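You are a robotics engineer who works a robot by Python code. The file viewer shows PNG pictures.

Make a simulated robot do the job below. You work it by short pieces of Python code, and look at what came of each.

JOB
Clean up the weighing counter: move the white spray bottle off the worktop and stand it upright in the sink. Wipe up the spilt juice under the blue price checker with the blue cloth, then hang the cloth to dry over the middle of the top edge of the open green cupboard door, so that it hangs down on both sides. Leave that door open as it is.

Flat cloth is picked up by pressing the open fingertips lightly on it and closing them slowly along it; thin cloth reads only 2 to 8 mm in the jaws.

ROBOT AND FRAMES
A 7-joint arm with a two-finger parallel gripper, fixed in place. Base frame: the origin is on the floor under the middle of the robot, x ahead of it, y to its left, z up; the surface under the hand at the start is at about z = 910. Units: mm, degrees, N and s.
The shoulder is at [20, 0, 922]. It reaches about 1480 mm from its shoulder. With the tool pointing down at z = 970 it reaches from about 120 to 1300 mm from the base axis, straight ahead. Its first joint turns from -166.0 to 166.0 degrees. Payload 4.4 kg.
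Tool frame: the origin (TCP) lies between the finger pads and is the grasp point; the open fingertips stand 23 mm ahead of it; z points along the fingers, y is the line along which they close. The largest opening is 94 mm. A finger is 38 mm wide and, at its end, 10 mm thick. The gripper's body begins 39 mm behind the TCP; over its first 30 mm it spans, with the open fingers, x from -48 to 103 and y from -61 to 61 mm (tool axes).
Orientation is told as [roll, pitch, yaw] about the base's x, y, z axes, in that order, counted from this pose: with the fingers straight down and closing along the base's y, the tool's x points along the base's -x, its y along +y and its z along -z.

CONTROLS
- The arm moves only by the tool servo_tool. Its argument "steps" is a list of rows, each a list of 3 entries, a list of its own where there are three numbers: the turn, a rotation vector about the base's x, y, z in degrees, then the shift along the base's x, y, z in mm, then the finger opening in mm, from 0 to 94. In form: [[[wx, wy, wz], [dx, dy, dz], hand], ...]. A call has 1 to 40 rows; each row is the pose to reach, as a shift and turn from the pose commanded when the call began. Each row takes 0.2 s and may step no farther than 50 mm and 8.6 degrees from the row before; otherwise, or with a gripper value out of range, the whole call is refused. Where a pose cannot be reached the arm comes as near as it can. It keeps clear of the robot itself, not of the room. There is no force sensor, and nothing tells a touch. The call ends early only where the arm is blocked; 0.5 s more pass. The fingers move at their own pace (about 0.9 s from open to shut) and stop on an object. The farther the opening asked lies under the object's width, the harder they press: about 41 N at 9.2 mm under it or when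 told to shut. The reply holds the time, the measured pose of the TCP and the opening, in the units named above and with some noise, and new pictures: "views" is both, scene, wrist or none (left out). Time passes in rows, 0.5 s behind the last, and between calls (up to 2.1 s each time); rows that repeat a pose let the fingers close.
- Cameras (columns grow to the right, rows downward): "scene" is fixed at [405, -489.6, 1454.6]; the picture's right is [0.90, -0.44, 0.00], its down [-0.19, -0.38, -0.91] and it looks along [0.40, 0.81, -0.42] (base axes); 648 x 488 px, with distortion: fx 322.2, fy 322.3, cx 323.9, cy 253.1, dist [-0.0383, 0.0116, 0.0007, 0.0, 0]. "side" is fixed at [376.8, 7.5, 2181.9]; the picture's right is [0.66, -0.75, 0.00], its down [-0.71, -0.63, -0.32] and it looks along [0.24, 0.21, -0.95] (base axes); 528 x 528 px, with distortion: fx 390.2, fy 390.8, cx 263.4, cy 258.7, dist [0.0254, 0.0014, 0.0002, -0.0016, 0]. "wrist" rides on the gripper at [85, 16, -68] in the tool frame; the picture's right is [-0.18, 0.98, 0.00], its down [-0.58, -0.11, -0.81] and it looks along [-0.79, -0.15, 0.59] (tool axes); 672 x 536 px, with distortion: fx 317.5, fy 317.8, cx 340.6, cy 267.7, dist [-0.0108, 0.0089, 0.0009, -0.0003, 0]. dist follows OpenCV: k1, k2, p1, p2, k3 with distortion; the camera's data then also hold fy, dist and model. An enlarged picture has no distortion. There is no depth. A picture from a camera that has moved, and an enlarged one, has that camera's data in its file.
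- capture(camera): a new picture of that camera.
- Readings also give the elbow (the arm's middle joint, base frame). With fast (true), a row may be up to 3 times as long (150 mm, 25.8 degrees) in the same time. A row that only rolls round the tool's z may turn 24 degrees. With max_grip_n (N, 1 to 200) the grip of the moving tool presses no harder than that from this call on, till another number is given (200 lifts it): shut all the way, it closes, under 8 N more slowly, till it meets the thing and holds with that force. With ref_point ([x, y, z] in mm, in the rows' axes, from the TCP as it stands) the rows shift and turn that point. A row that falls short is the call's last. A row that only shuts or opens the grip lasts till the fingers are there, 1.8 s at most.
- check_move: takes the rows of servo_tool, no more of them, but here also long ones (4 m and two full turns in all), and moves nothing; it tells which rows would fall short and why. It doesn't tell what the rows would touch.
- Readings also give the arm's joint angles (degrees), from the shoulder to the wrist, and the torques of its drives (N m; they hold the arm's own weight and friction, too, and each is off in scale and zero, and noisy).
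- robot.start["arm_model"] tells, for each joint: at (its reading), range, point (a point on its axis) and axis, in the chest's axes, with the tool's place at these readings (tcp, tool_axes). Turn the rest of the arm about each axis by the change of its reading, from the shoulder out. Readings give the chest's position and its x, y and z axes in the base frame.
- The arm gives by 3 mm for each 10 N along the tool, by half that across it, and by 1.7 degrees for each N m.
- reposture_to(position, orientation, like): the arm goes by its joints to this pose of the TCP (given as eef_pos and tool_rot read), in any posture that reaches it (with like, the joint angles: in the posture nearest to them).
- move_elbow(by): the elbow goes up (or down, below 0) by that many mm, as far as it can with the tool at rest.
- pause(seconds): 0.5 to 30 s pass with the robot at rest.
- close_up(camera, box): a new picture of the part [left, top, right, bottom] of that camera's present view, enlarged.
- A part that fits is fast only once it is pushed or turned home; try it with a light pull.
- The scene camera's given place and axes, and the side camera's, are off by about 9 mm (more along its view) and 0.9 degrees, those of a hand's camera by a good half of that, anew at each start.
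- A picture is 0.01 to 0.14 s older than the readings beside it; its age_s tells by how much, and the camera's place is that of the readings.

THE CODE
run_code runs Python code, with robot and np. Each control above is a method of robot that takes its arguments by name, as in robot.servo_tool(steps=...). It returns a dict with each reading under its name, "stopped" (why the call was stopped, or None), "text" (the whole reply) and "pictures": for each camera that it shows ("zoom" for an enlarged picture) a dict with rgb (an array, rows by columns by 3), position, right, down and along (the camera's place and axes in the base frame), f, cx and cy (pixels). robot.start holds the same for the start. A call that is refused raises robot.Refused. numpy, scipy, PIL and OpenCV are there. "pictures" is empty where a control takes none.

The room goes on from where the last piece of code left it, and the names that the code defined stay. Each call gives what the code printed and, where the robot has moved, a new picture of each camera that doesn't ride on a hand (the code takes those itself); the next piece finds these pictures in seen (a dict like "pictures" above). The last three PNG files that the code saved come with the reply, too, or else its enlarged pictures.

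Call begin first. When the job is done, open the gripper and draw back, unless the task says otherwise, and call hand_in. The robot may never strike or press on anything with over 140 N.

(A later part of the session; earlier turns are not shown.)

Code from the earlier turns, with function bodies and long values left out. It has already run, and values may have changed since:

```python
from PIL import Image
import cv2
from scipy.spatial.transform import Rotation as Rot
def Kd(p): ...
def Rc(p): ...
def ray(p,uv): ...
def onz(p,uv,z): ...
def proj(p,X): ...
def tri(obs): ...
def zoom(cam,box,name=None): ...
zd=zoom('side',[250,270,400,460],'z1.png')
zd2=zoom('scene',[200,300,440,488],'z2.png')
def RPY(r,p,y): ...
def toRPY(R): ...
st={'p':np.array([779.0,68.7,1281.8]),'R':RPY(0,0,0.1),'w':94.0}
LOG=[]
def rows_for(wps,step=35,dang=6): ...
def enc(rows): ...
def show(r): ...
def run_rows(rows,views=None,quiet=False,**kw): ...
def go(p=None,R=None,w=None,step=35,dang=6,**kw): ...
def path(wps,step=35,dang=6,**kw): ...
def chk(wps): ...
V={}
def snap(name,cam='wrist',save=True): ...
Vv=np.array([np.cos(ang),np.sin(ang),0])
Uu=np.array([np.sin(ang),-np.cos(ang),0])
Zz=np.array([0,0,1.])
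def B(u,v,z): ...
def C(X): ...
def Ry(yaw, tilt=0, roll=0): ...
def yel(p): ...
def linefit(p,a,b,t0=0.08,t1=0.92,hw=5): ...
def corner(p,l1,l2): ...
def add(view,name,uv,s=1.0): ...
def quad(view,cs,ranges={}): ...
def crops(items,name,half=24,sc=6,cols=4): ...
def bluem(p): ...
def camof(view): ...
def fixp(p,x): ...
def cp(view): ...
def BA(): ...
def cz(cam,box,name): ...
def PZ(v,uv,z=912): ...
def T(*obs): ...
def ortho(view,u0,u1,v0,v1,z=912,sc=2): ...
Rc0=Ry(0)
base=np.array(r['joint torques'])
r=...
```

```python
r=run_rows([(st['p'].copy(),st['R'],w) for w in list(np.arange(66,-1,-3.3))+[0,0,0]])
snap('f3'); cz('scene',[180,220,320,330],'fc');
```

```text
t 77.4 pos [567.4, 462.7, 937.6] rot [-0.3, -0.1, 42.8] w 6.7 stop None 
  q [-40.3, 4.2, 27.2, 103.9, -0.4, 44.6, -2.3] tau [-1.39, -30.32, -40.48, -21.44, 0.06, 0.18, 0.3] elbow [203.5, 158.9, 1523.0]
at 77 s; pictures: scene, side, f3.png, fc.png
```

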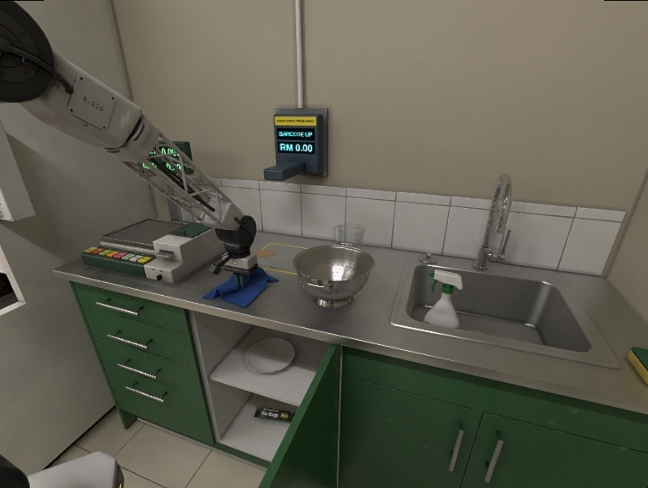

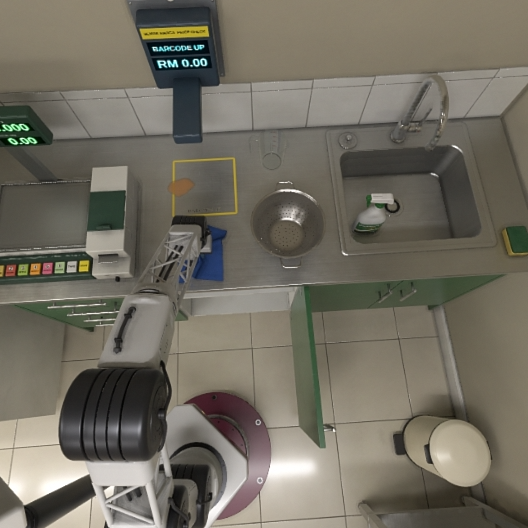

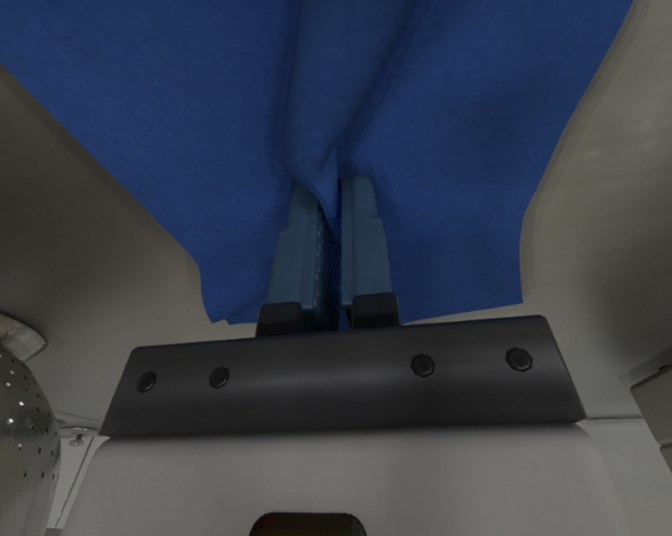

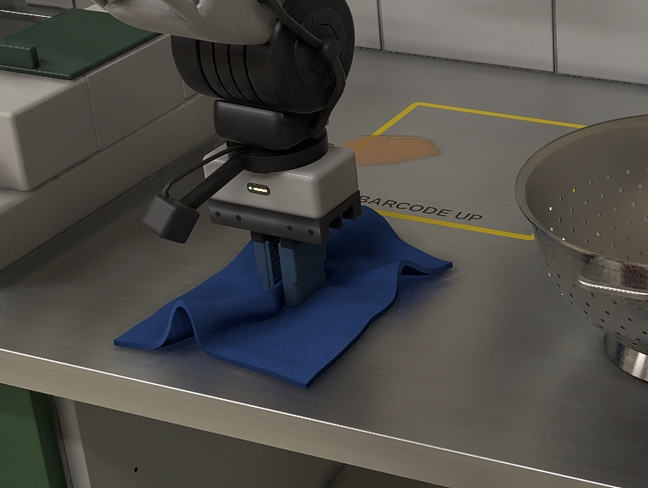

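```python
r=path([(B(48,730,950),Rc0),(B(-25,870,950),Rc0)],step=12)
r=robot.move_elbow(by=-160); LOG.append(r); show(r); print(r['text'])
snap('f4'); cz('scene',[150,120,370,330],'fc');
```

```text
t 81.0 pos [618.5, 611.7, 948.9] rot [0.1, 0.1, 42.8] w 6.6 stop None 
  q [-45.6, 15.3, 23.8, 89.9, 0.1, 51.2, 2.6] tau [-0.42, -42.96, -49.42, -25.29, 0.25, 0.31, 0.28] elbow [257.1, 245.2, 1480.2]
t 83.6 pos [618.6, 611.4, 949.0] rot [0.1, 0.1, 42.8] w 6.6 stop None 
  q [-45.6, -11.7, 80.5, 44.6, 0.1, 66.6, 2.6] tau [-1.72, -35.34, -62.6, -27.97, 0.24, 0.25, 0.23] elbow [204.5, 188.8, 1332.1]
t: 83.6
eef_pos: [618.6, 611.4, 949.0]
tool_rot: [0.1, 0.1, 42.8]
width: 6.6
joint angles: [-45.6, -11.7, 80.5, 44.6, 0.1, 66.6, 2.6]
joint torques: [-1.72, -35.34, -62.6, -27.97, 0.24, 0.25, 0.23]
elbow: [204.5, 188.8, 1332.1]
chest position: [-0.3, 0.6, 922.3]
chest axes: [[1.0, 0.0, 0.0], [0.0, 1.0, 0.0], [0.0, 0.0, 1.0]]
at 84 s; pictures: scene, side, f4.png, fc.png
```

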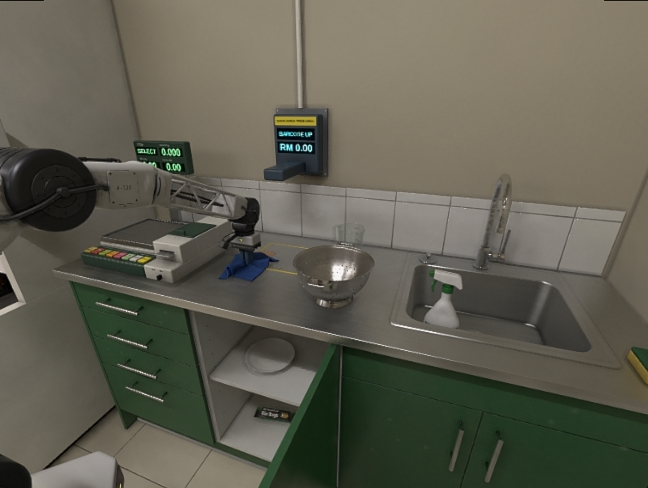

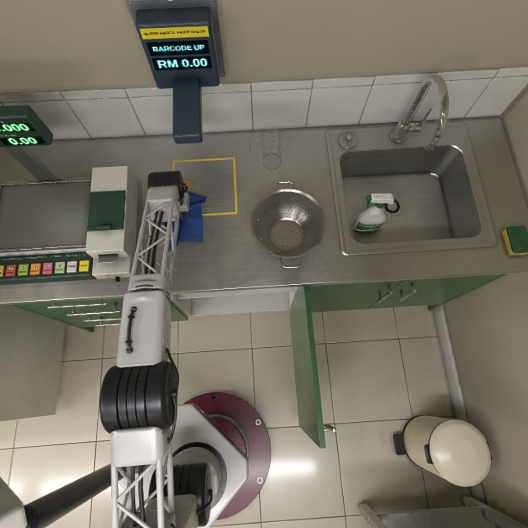

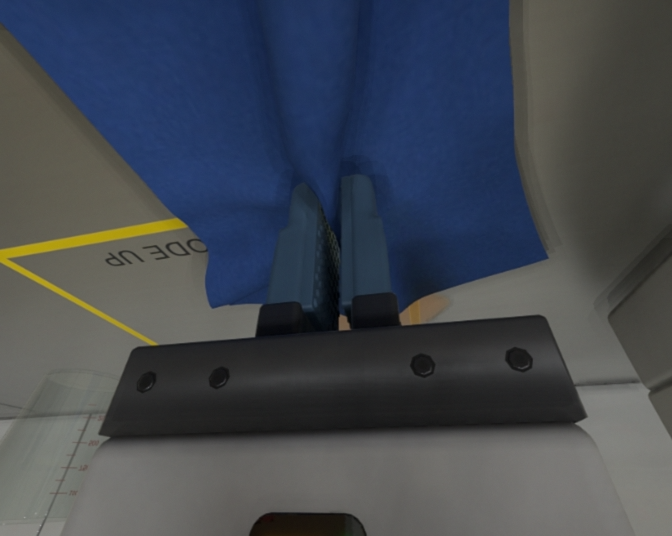

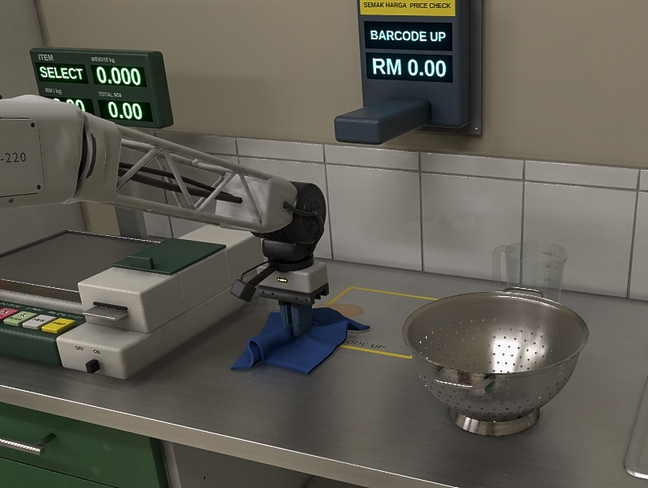

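```python
def onu(v,uv,u):
    o,d=ray(cp(v),uv); t=(u-o@Uu)/(d@Uu); return C(o+t*d)
print([onu('fc',uv,-45) for uv in [(305,183),(270,178),(200,158),(130,130)]])
r=go(B(-25,900,950),step=12,quiet=True); base=np.array(r['joint torques'])
r=go(B(-25,900,935),step=5); print(np.array(r['joint torques'])-base)
r=go(B(-28,985,935),step=10); print(C(r['eef_pos']))
snap('f5'); cz('scene',[150,120,370,330],'fc');
```

```text
[array([ -45. ,  959.6, 1147.1]), array([ -45. ,  870.9, 1176.1]), array([ -45. ,  730.6, 1235.3]), array([ -45. ,  625. , 1289.5])]
t 85.5 pos [641.0, 631.5, 937.0] rot [0.1, 0.1, 42.8] w 6.6 stop None 
  q [-45.4, -7.3, 79.4, 41.1, 0.1, 66.9, 2.5] tau [-0.93, -34.62, -56.32, -25.31, 0.19, -0.03, 0.35] elbow [230.9, 208.5, 1313.8]
[-0.1  4.3  5.1  3.   0.1 -0.4 -0. ]
t 87.7 pos [700.2, 691.5, 936.3] rot [0.1, 0.1, 42.8] w 6.6 stop None 
  q [-45.5, 5.0, 71.9, 33.7, 0.1, 69.5, 2.5] tau [-1.57, -41.48, -56.4, -25.14, 0.18, -0.38, 0.31] elbow [277.9, 264.0, 1287.7]
[-28.2 983.7 936.3]
at 88 s; pictures: scene, side, f5.png, fc.png
```

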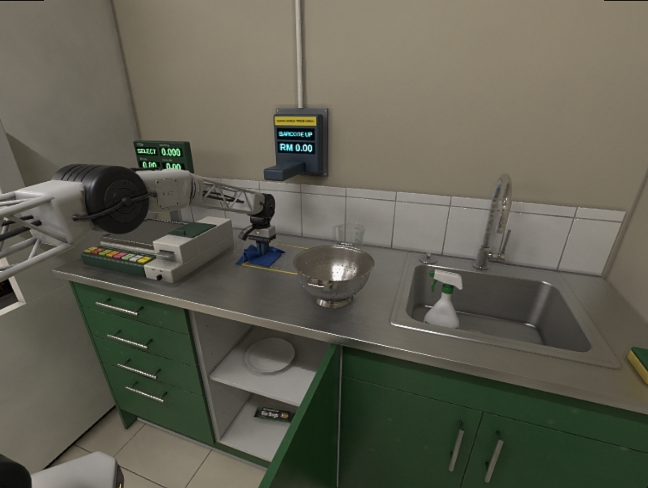

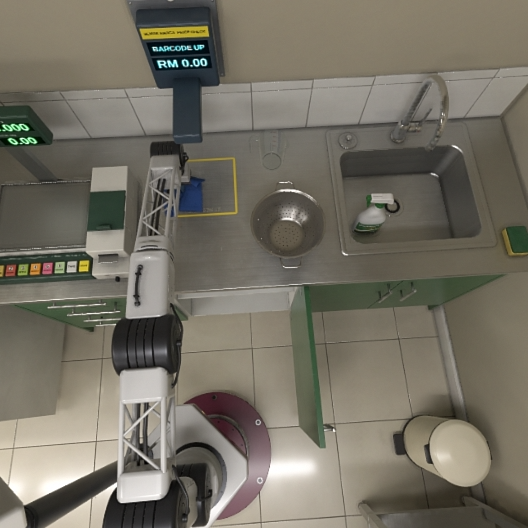

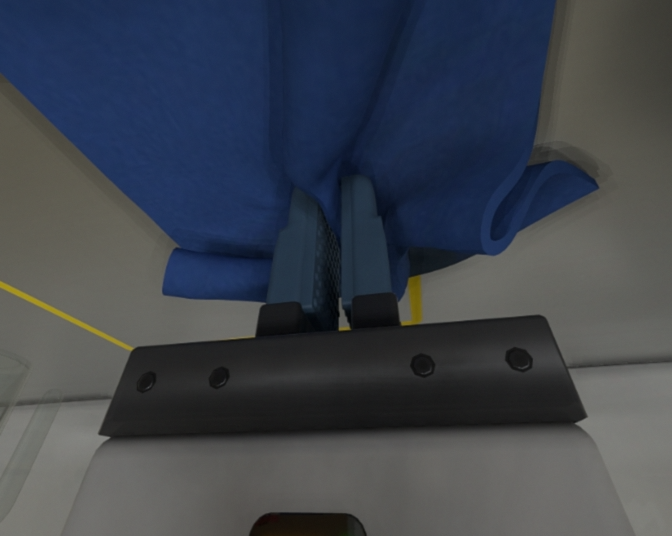

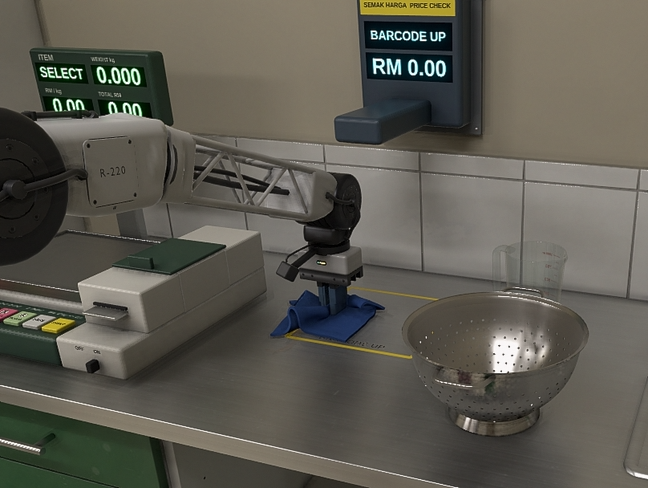

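```python
zw=934.5
wps=[(B(-28,1025,zw),),(B(-48,1025,zw),),(B(-48,945,zw),),(B(-66,955,zw),),(B(-66,1015,zw),),(B(-10,1025,zw),),(B(-10,955,zw),),(B(12,965,zw),),(B(12,1020,zw),),(B(-28,1020,zw),),(B(-28,930,zw),)]
r=path(wps,step=12); snap('f6')
r=path([(B(-28,925,948),),(B(30,790,948),)],step=12); snap('f7'); cz('scene',[190,200,330,320],'fc');
```

```text
t 99.1 pos [662.5, 655.0, 936.3] rot [0.1, -0.1, 42.9] w 6.6 stop None 
  q [-45.6, -3.0, 77.4, 37.7, 0.1, 67.8, 2.6] tau [-0.7, -38.24, -55.27, -23.45, 0.17, 0.63, 0.31] elbow [242.3, 229.9, 1303.1]
t 102.5 pos [597.3, 515.8, 947.1] rot [0.1, 0.1, 42.9] w 6.6 stop None 
  q [-41.8, -21.6, 82.2, 55.9, 0.1, 63.5, -1.2] tau [-1.55, -29.46, -59.54, -27.64, 0.09, 0.27, 0.24] elbow [166.0, 129.2, 1358.2]
at 103 s; pictures: scene, side, f6.png, f7.png, fc.png
```

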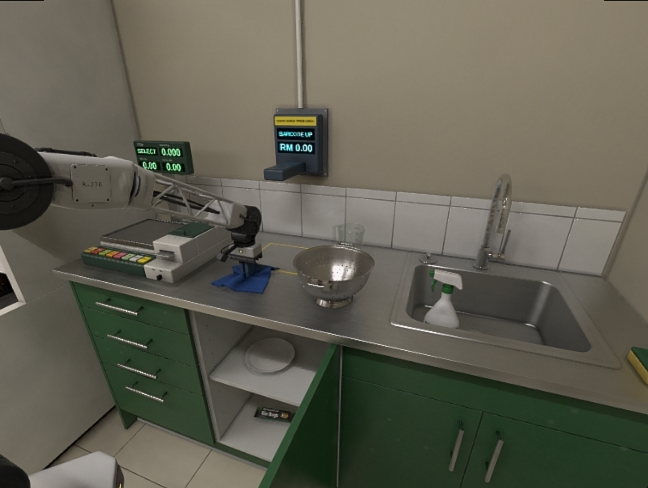

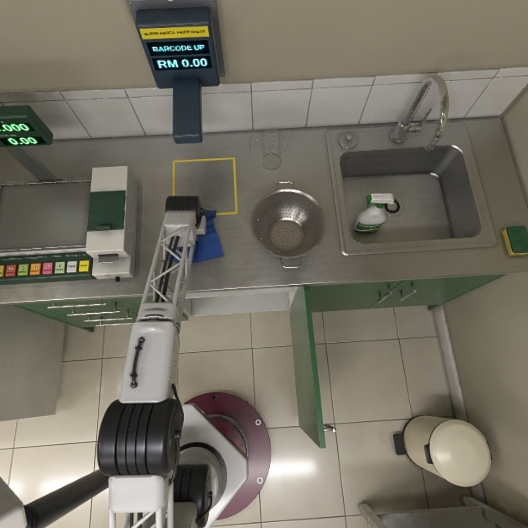

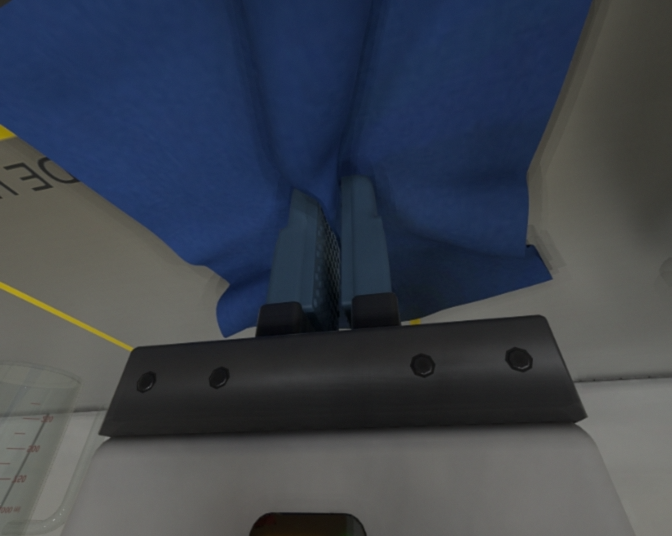

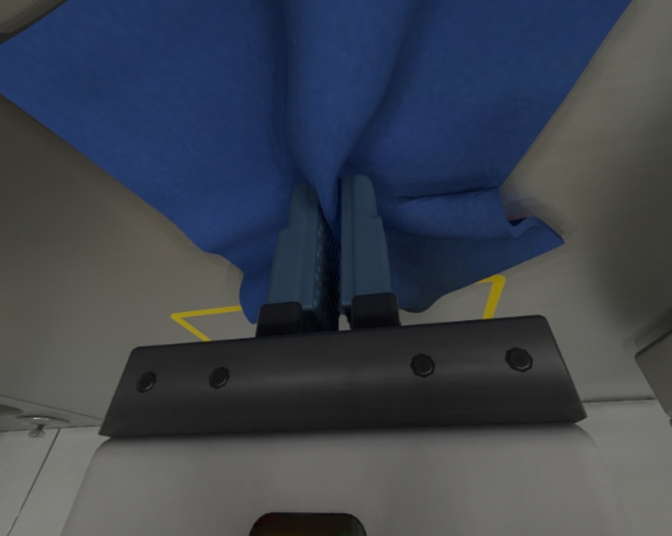

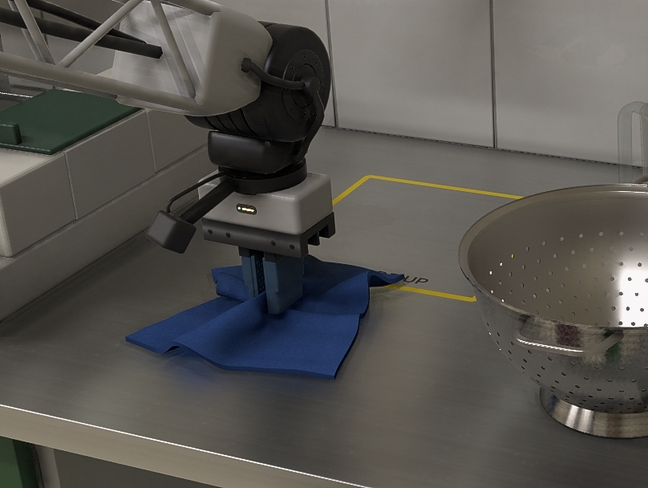

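```python
r=path([(B(45,740,955),),(B(45,735,1090),)],step=15)
r=robot.move_elbow(by=130); LOG.append(r); show(r)
r=path([(B(100,500,1090),)],step=20)
snap('g1'); cz('side',[140,140,260,260],'gs'); cz('scene',[130,190,330,350],'gc');
```

```text
t 105.7 pos [568.8, 468.7, 1088.3] rot [0.1, 0.1, 42.9] w 6.6 stop None 
  q [-40.4, -30.1, 77.4, 60.3, 0.1, 72.5, -2.5] tau [-0.96, -24.88, -58.01, -29.67, 0.17, 0.24, 0.22] elbow [106.3, 70.8, 1407.7]
t 107.9 pos [568.8, 468.6, 1087.9] rot [0.1, 0.1, 42.9] w 6.6 stop None 
  q [-40.4, -7.0, 34.4, 92.7, 0.1, 60.0, -2.5] tau [-1.19, -30.05, -47.78, -28.07, 0.15, 0.41, 0.38] elbow [141.0, 106.3, 1537.2]
t 111.1 pos [435.8, 266.7, 1088.7] rot [0.1, 0.0, 42.9] w 6.6 stop None 
  q [-32.8, -27.7, 35.3, 114.0, 0.1, 58.5, -10.2] tau [-0.75, -12.25, -37.69, -27.17, 0.12, 0.34, 0.23] elbow [-34.2, -31.9, 1548.5]
at 112 s; pictures: scene, side, g1.png, gs.png, gc.png
```

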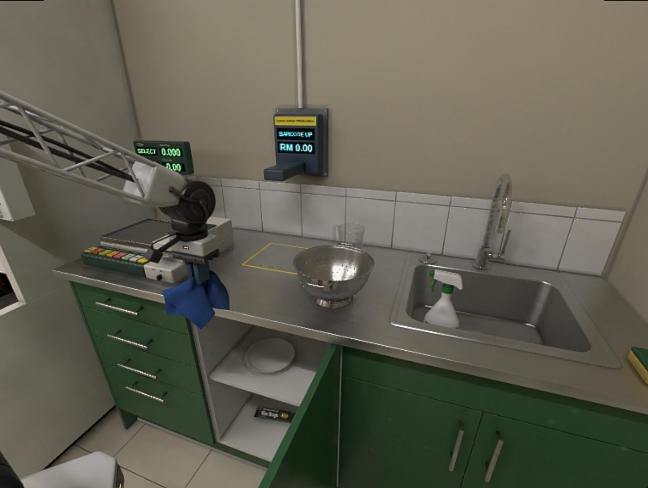

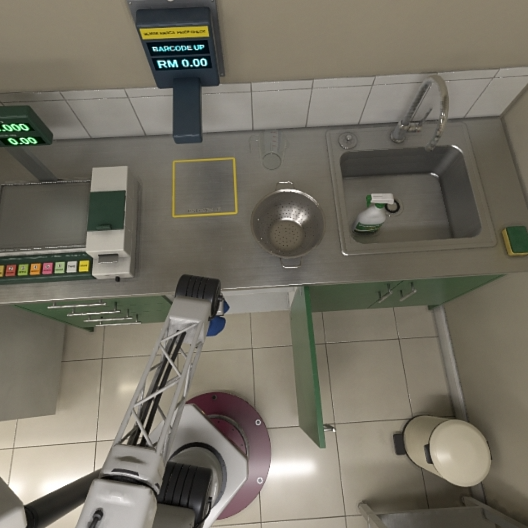

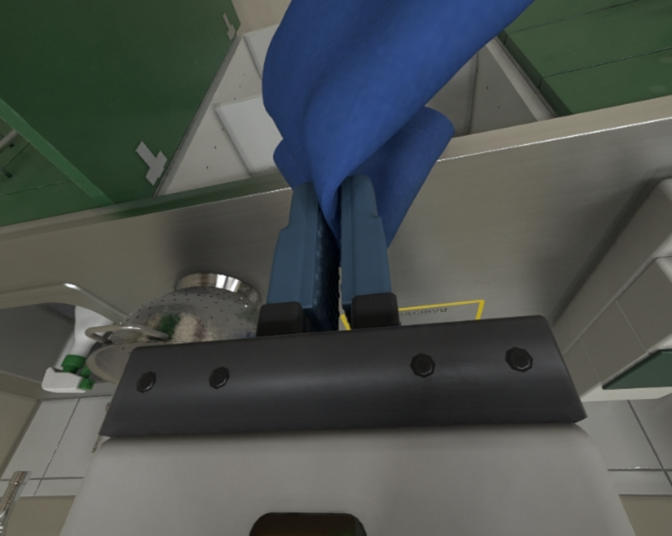

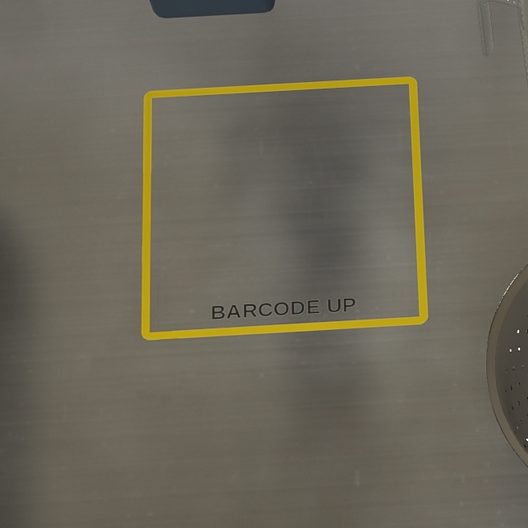

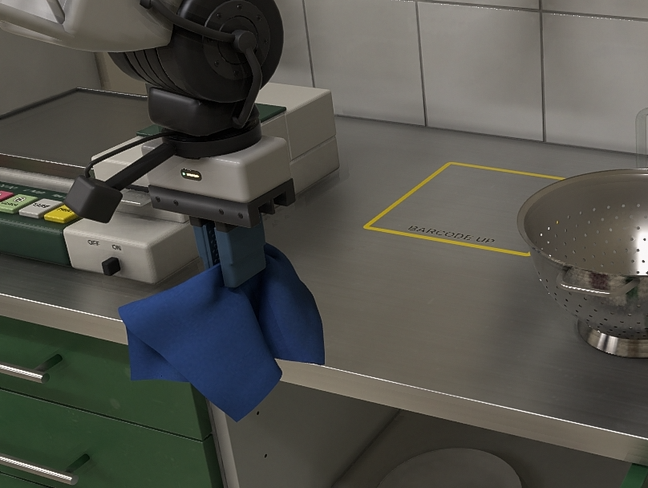

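```python
a=ortho('gs',-150,200,800,1150,sc=1.4).astype(float); b=ortho('zs',-150,200,800,1150,sc=1.4).astype(float)
def chroma(a): 
    a=cv2.GaussianBlur(a,(0,0),2); return np.clip(((a[...,0]-a[...,2])/a.sum(-1)-0.02)*4000+60,0,255).astype(np.uint8)
Image.fromarray(np.hstack([chroma(a),chroma(b)])).save('c.png')
Rd=Ry(1.9)
r=path([(B(414,365,1060),Rd)],step=20)
snap('g2',save=False); cz('scene',[210,270,410,450],'gc'); cz('side',[250,290,380,420],'gs');
```

```text
code26:4: RuntimeWarning: invalid value encountered in divide
  a=cv2.GaussianBlur(a,(0,0),2); return np.clip(((a[...,0]-a[...,2])/a.sum(-1)-0.02)*4000+60,0,255).astype(np.uint8)
code26:4: RuntimeWarning: invalid value encountered in cast
  a=cv2.GaussianBlur(a,(0,0),2); return np.clip(((a[...,0]-a[...,2])/a.sum(-1)-0.02)*4000+60,0,255).astype(np.uint8)
t 117.1 pos [550.0, -53.0, 1059.9] rot [-0.2, -0.3, 44.4] w 6.2 stop None 
  q [5.8, -23.1, 35.9, 111.8, 0.2, 55.1, -50.4] tau [-1.15, -15.46, -38.36, -26.33, 0.06, 0.23, 0.15] elbow [9.5, 2.9, 1552.5]
at 118 s; pictures: scene, side, c.png, gc.png, gs.png
```

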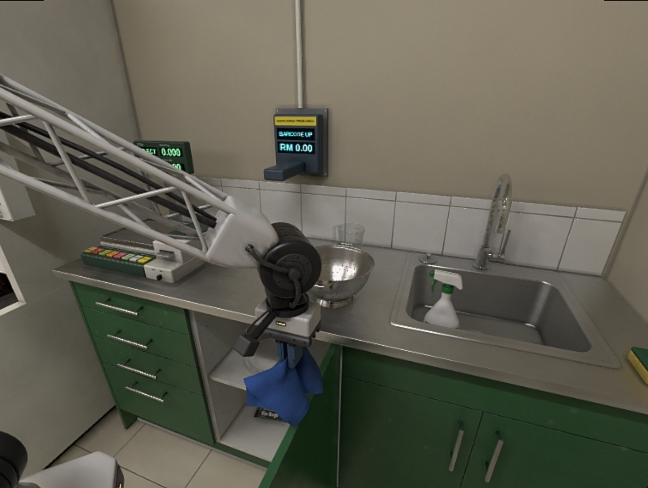

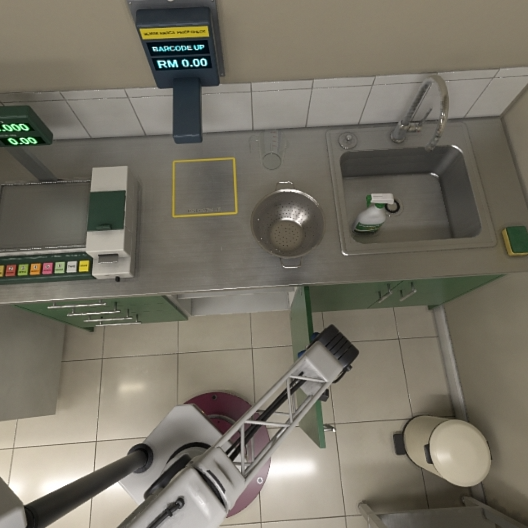

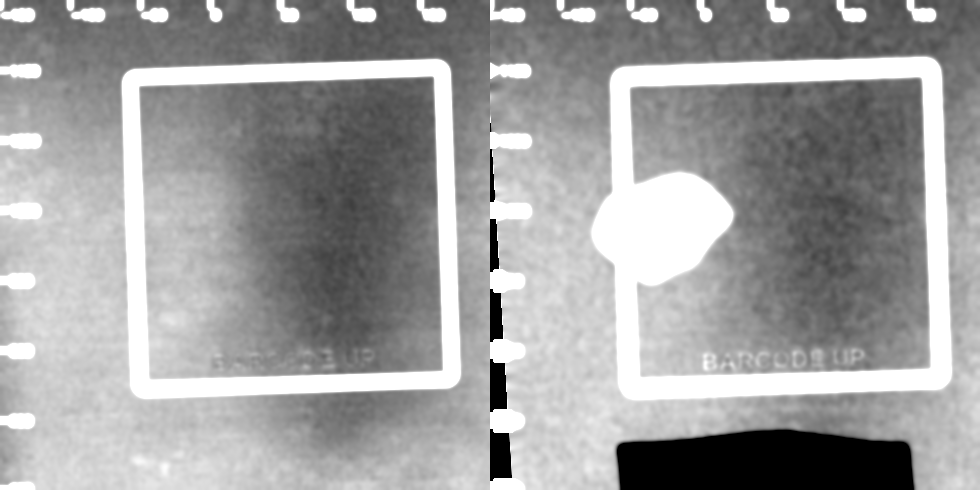

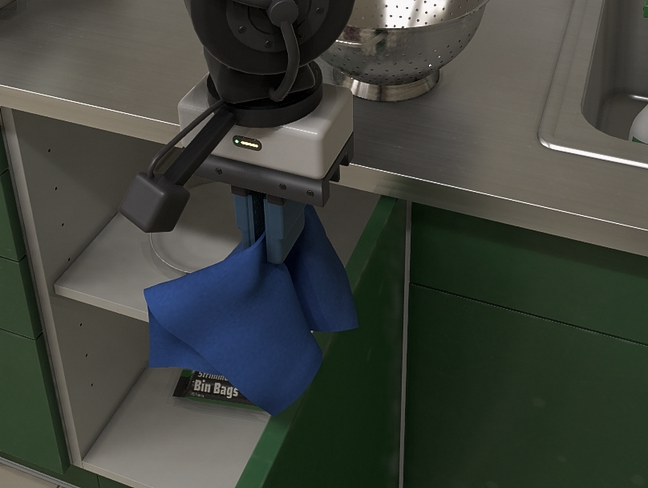

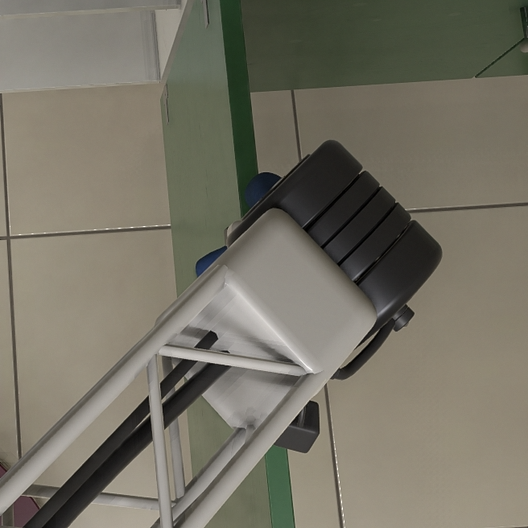

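```python
def avgzoom(cam,box,name,n=8):
    ims=[]
    for i in range(n):
        z=zoom(cam,box); ims.append(z['rgb'].astype(np.float32))
    z=dict(z); z['rgb']=np.mean(ims,0); V[name]=z; return z
avgzoom('side',[150,150,240,240],'hs'); avgzoom('scene',[225,225,305,285],'hc')
def chro(a,s=2.5):
    a=cv2.GaussianBlur(a.astype(np.float32),(0,0),s); return (a[...,0]-a[...,2])/(a.sum(-1)+1e-3)
def resid(v):
    c=chro(ortho(v,-130,100,880,1090,sc=2)); m=np.median(c)
    return np.clip((c-m)*8000+128,0,255).astype(np.uint8)
Image.fromarray(np.hstack([resid('hs'),resid('hc')])).save('c.png')
c0=chro(ortho('zs',-130,100,880,1090,sc=2)); print('stain chroma',c0[200,200],'clean',c0[330,220])
c1=chro(ortho('hs',-130,100,880,1090,sc=2)); print('now col',np.round(c1[60:360:15,210]*1000,1)); print('before col',np.round(c0[60:360:15,210]*1000,1))
```

```text
stain chroma 0.23921901 clean 0.057533965
now col [42.  44.1 45.5 44.7 45.7 48.6 49.9 51.  51.1 51.6 52.4 53.5 53.2 52.9 53.5 52.7 54.2 55.5 59.7 57.2]
before col [ 42.2  43.5  42.5  43.2  45.6 116.4 210.9 225.9 233.9 240.  239.3 236.8 228.5 219.8 148.2  54.1  54.2  55.7  57.1  57.8]
at 119 s; pictures: c.png
```

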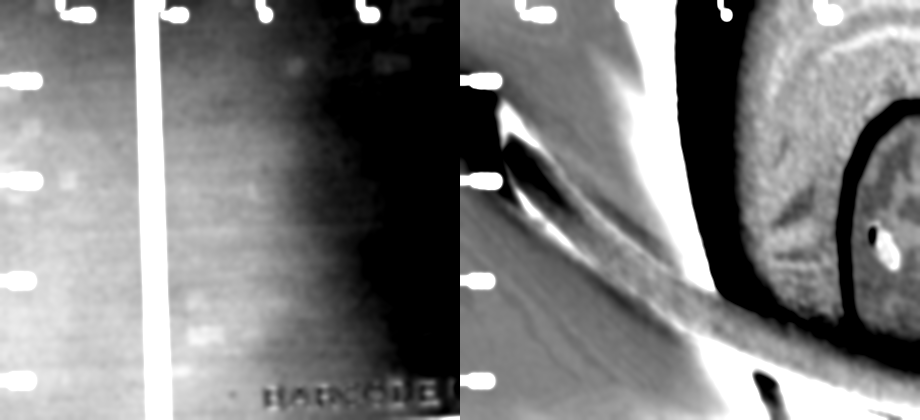

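```python
def zoomat(cam,X,half,name,ar=1.0):
    p=cp('a7c' if cam=='scene' else 'a7s'); c=proj(p,X)[0]; H,W=p['rgb'].shape[:2]
    hx,hy=half*W/H,half
    x=np.clip(c[0],hx,W-hx); y=np.clip(c[1],hy,H-hy)
    return cz(cam,[int(x-hx),int(y-hy),int(x+hx),int(y+hy)],name)
r=path([(B(414,365,1330),Ry(28))],step=20); robot.pause(seconds=1)
zoomat('scene',st['p']-[0,0,60],80,'i1')
r=path([(B(414,365,1330),Ry(-30))],step=20); robot.pause(seconds=1)
zoomat('scene',st['p']-[0,0,60],80,'i2')
r=path([(B(414,365,1330),Ry(75))],step=20); robot.pause(seconds=1)
zoomat('scene',st['p']-[0,0,60],80,'i3');
```

```text
t 122.6 pos [549.9, -55.0, 1330.1] rot [-0.2, 0.0, 70.7] w 6.1 stop None 
  q [5.8, -23.7, 23.1, 101.0, 0.0, 79.5, -76.7] tau [-1.59, -11.69, -34.78, -29.17, 0.04, 0.2, 0.05] elbow [-69.8, 5.7, 1571.3]
t 126.0 pos [550.0, -54.4, 1329.0] rot [-0.2, 0.0, 13.0] w 6.1 stop None 
  q [5.8, -23.5, 22.8, 101.2, -0.2, 79.4, -18.7] tau [-1.72, -12.62, -35.45, -29.17, 0.27, 0.31, 0.46] elbow [-69.8, 5.7, 1571.3]
t 131.3 pos [549.9, -54.9, 1329.7] rot [0.0, 0.2, 117.7] w 6.1 stop None 
  q [5.8, -23.3, 22.3, 101.4, -0.2, 79.5, -123.4] tau [-2.16, -11.38, -33.95, -29.93, -0.02, 0.19, 0.22] elbow [-70.2, 7.9, 1571.3]
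at 132 s; pictures: scene, side, i1.png, i2.png, i3.png
```

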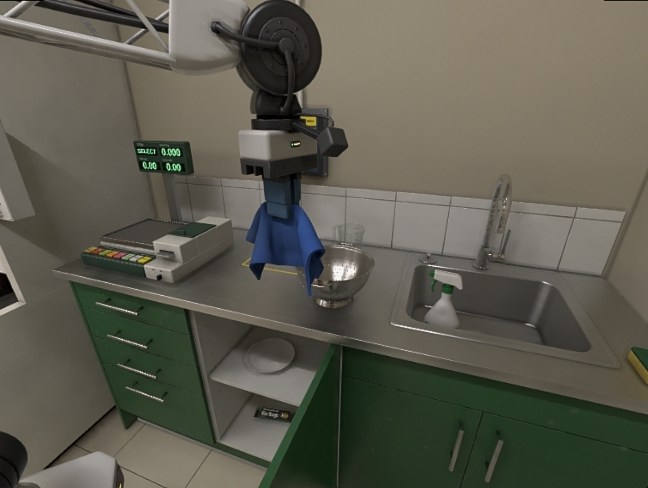

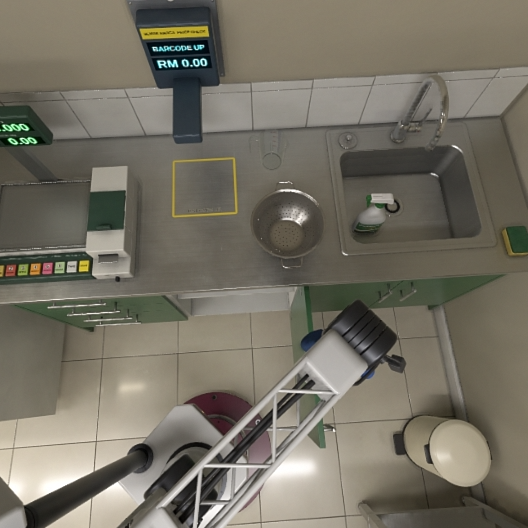

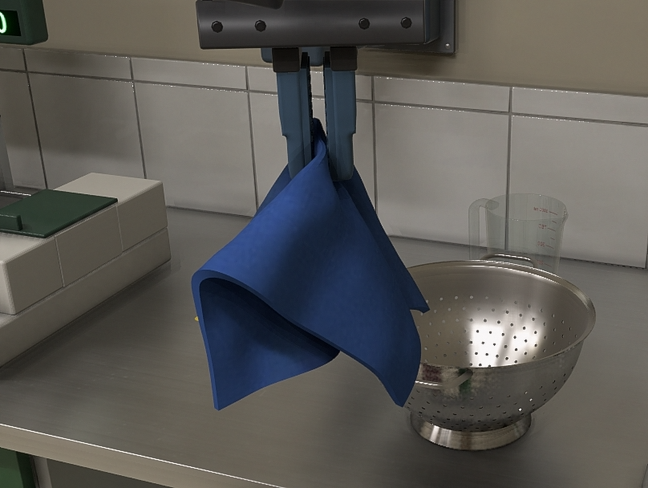

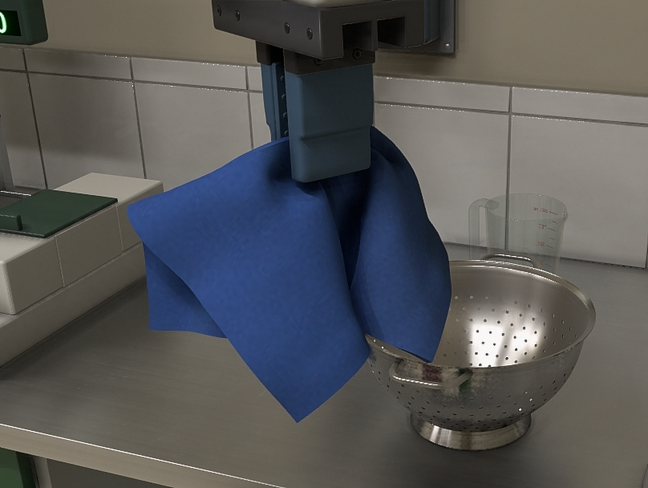

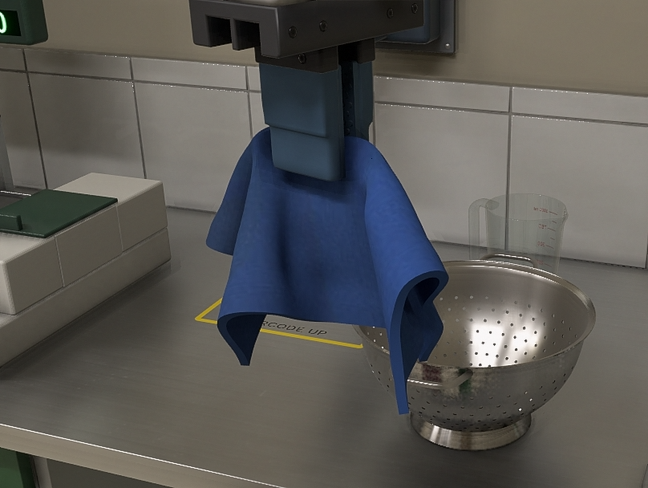

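```python
r=path([(B(414,365,1330),Ry(-75))],step=20,dang=7); robot.pause(seconds=1)
zoomat('scene',st['p']-[0,0,60],80,'i4')
r=path([(B(414,365,1330),Ry(-150))],step=20,dang=7); robot.pause(seconds=1)
zoomat('scene',st['p']-[0,0,60],80,'i5')
YAW={'i1':27.7,'i2':-30,'i3':74.7,'i4':-75,'i5':-150}
def relcam(v):
    p=dict(cp(v)); Rz=Rot.from_euler('z',-YAW[v],degrees=True).as_matrix()
    p['position']=Rz@(p['position']-B(414,365,1330))
    for k in ['right','down','along']: p[k]=Rz@p[k]
    return p
def TR(*obs):
    X,e=tri([(relcam(v),uv) for v,uv in obs]); return C(X),e
print('FL',TR(('i1',(218,409)),('i2',(150,330)),('i3',(403,413))))
print('FR',TR(('i1',(402,405)),('i2',(298,422))))
print('BR',TR(('i1',(428,310)),('i2',(432,360))))
print('ridgeF',TR(('i1',(200,272)),('i2',(128,207)),('i3',(443,275))))
print('Lmid',TR(('i1',(338,352)),('i3',(320,318))))
```

```text
t 138.1 pos [549.8, -54.6, 1329.4] rot [-0.2, 0.2, -32.2] w 6.1 stop None 
  q [5.8, -22.9, 21.8, 101.7, -0.1, 79.7, 26.4] tau [-0.68, -12.88, -34.48, -29.72, 0.24, 0.27, 0.18] elbow [-70.2, 8.0, 1575.7]
t 142.0 pos [549.7, -54.5, 1329.9] rot [-0.1, -0.2, -107.2] w 6.4 stop None 
  q [5.8, -22.8, 21.5, 101.8, -0.2, 79.7, 101.5] tau [-0.82, -11.54, -33.45, -30.19, 0.11, 0.28, 0.18] elbow [-70.2, 8.0, 1575.7]
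FL (array([ -46.2,  -79.5, -100.6]), [2.2, 3.6, 3.8])
FR (array([  32.8,  -40.6, -127.8]), [0.2, 0.2])
BR (array([  51.9,   24.4, -109.1]), [0.1, 0.1])
ridgeF (array([-40.9, -89.6, -33.5]), [7.1, 9.1, 9.7])
Lmid (array([   4.2,    8.4, -112.8]), [9.1, 9.1])
at 143 s; pictures: scene, side, i4.png, i5.png
```

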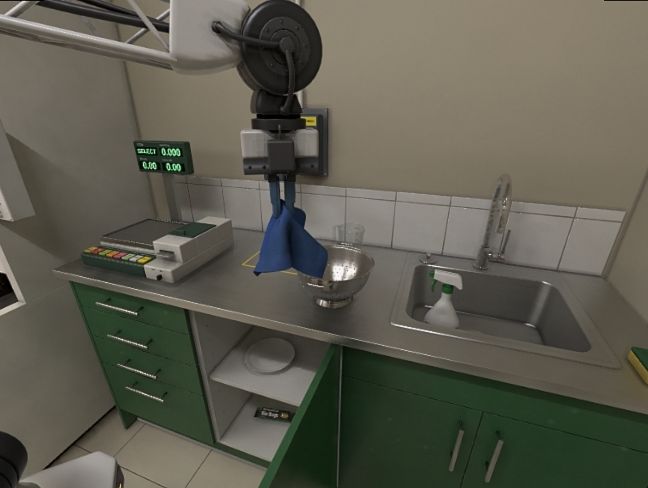

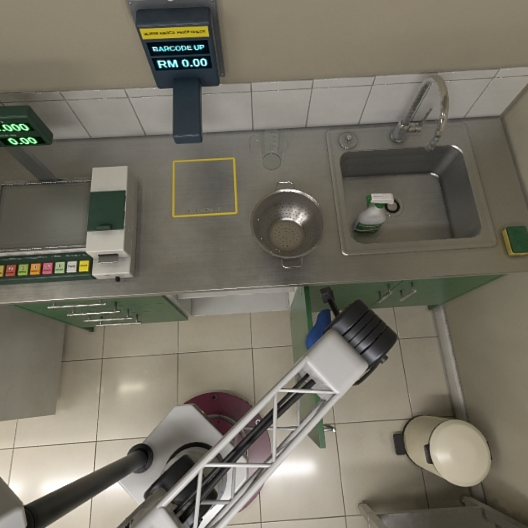

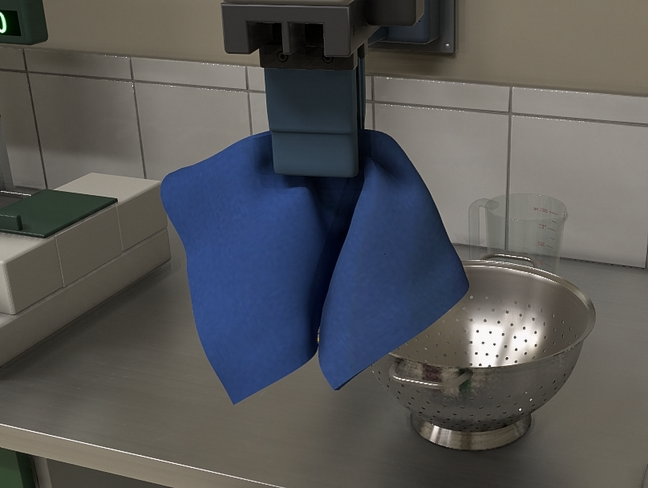

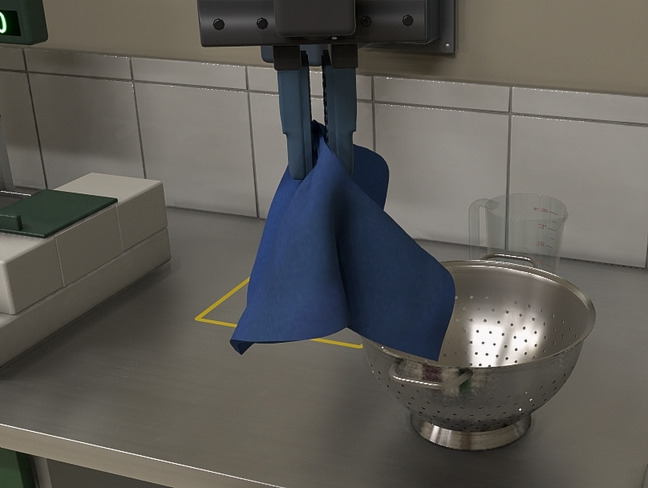

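```python
def du(v): return 422.5+(406-422.5)*(v-115)/500
r=path([(B(414,365,1250),Ry(-60)),(B(du(455),455,1040),Ry(8))],step=20,dang=7,quiet=True); robot.pause(seconds=1)
r=path([(B(du(455),455,1005),),(B(du(435),435,970),)],step=6)
zoomat('scene',B(414,420,900),65,'j1')
r=path([(B(du(395),395,935),)],step=6)
zoomat('scene',B(414,400,890),65,'j2'); snap('j2w');
```

```text
t 153.1 pos [599.3, -4.9, 968.5] rot [0.2, 0.0, 50.8] w 6.1 stop None 
  q [0.5, -15.4, 39.1, 109.5, 0.1, 47.0, -51.3] tau [-1.95, -20.29, -41.95, -23.82, -0.12, 0.12, 0.0] elbow [110.0, -0.8, 1539.6]
t 155.5 pos [570.6, -36.1, 934.8] rot [0.2, 0.0, 50.8] w 6.1 stop None 
  q [3.6, -17.3, 42.4, 111.4, 0.1, 43.7, -54.4] tau [-2.67, -19.55, -41.02, -23.35, -0.22, 0.45, 0.03] elbow [107.3, -5.1, 1533.9]
at 156 s; pictures: scene, side, j1.png, j2.png, j2w.png
```

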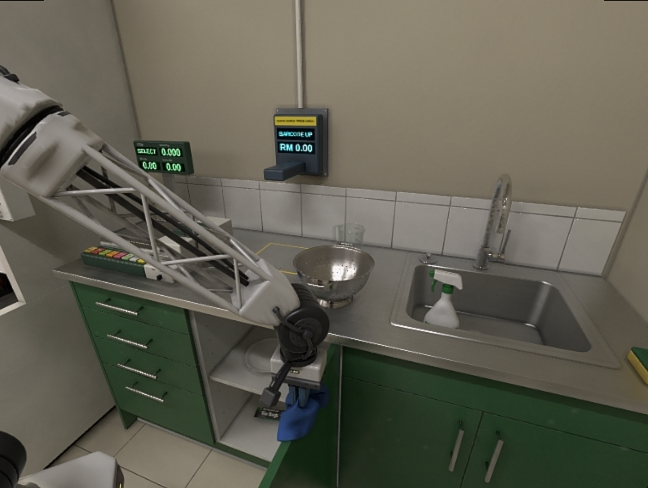

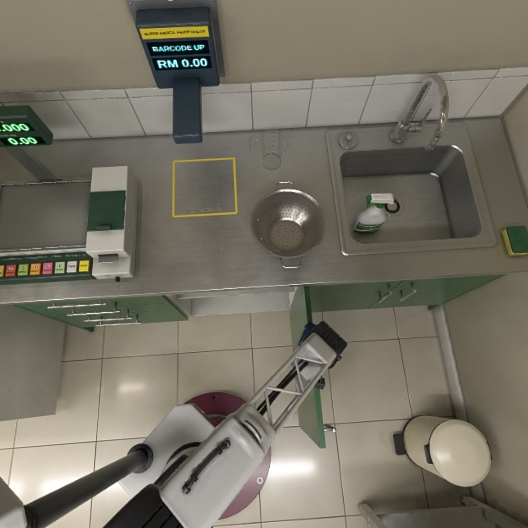

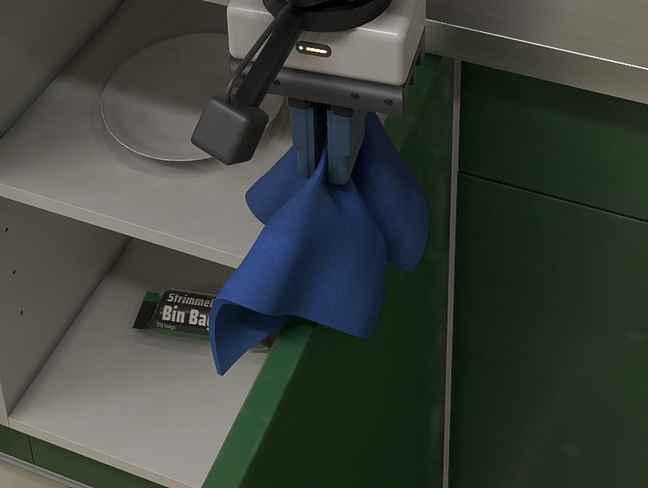

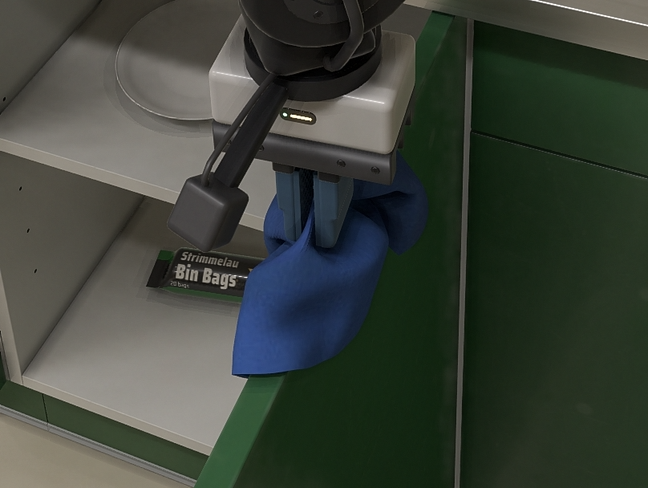

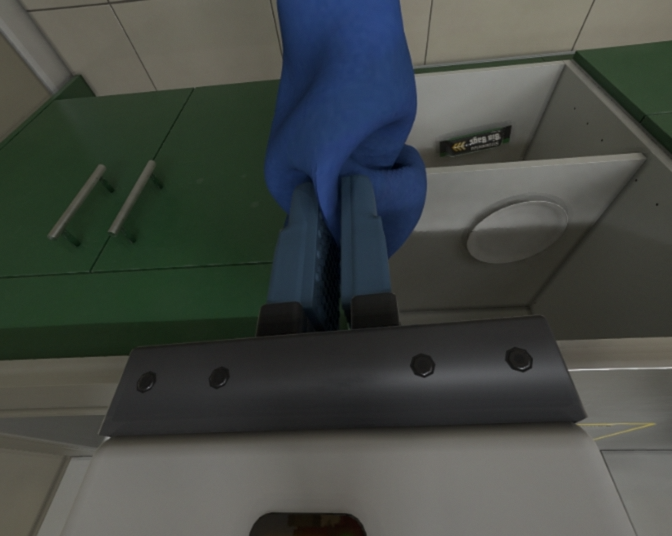

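```python
r=path([(B(du(390)-35,390,938),Ry(5))],step=6); zoomat('scene',B(414,400,870),65,'j3'); snap('j3w')
r=path([(B(du(385),385,935),Ry(3))],step=6); zoomat('scene',B(414,400,870),65,'j4'); snap('j4w',save=False);
```

```text
t 157.1 pos [542.1, -10.9, 938.4] rot [0.0, 0.1, 48.1] w 6.1 stop None 
  q [1.1, -20.0, 42.3, 114.3, -0.1, 43.5, -49.2] tau [-1.57, -16.16, -39.51, -23.6, 0.09, 0.38, 0.15] elbow [78.3, 1.8, 1533.8]
t 159.4 pos [563.3, -40.1, 935.1] rot [0.2, 0.0, 45.9] w 6.1 stop None 
  q [4.3, -17.8, 42.3, 112.2, 0.1, 43.5, -50.2] tau [-2.04, -19.31, -40.21, -22.43, -0.04, 0.24, 0.32] elbow [100.8, -6.1, 1533.6]
at 160 s; pictures: scene, side, j3.png, j3w.png, j4.png
```

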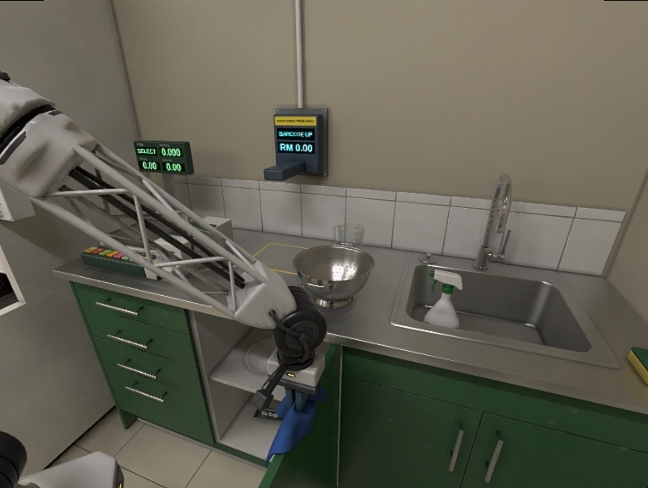

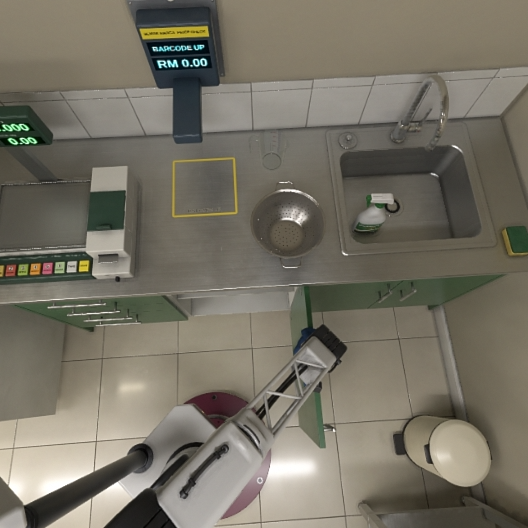

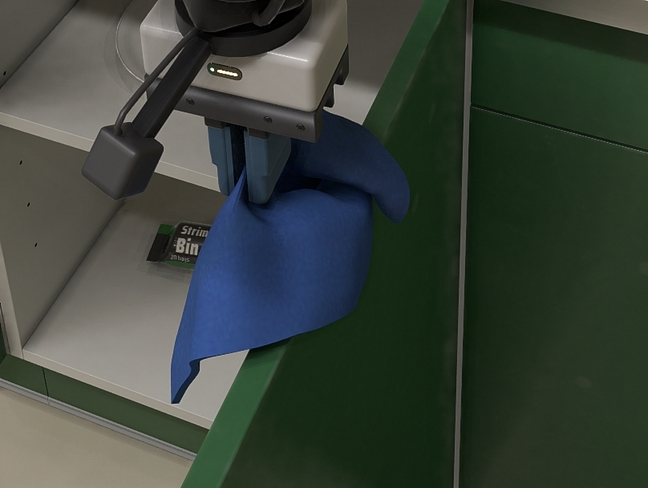

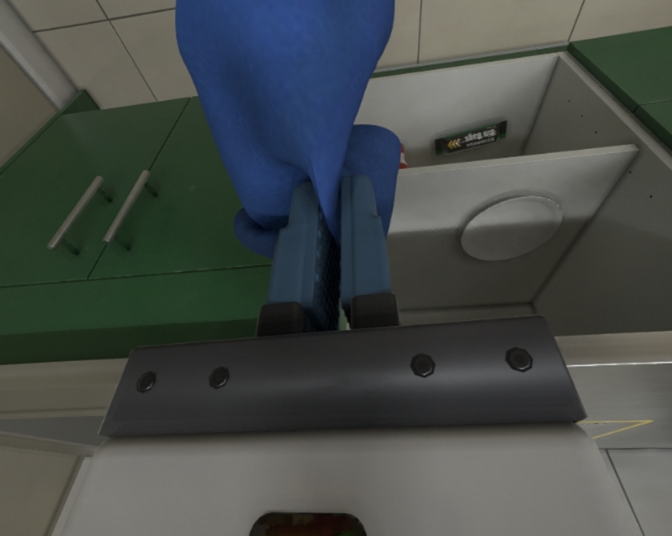

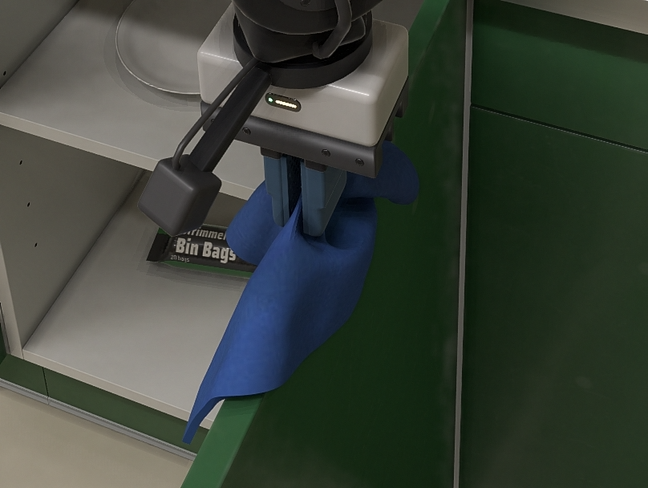

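```python
r=path([(B(du(380)+35,380,938),Ry(4))],step=6); zoomat('scene',B(424,390,870),65,'j5'); snap('j5w')
r=path([(B(du(375)+5,375,930),Ry(3))],step=6); zoomat('scene',B(424,390,870),65,'j6'); snap('j6w',save=False);
```

```text
t 161.6 pos [582.6, -70.0, 935.7] rot [0.2, -0.1, 47.0] w 6.1 stop None 
  q [7.1, -15.9, 41.9, 110.0, 0.2, 44.0, -54.1] tau [-0.96, -20.5, -41.6, -22.53, 0.02, 0.1, 0.01] elbow [116.9, -12.1, 1530.3]
t 163.5 pos [559.7, -50.5, 929.6] rot [0.0, 0.0, 45.8] w 6.1 stop None 
  q [5.5, -17.8, 42.4, 112.6, 0.1, 42.9, -51.4] tau [-1.43, -19.0, -40.7, -23.22, 0.2, 0.44, 0.08] elbow [99.7, -10.1, 1532.0]
at 164 s; pictures: scene, side, j5.png, j5w.png, j6.png
```

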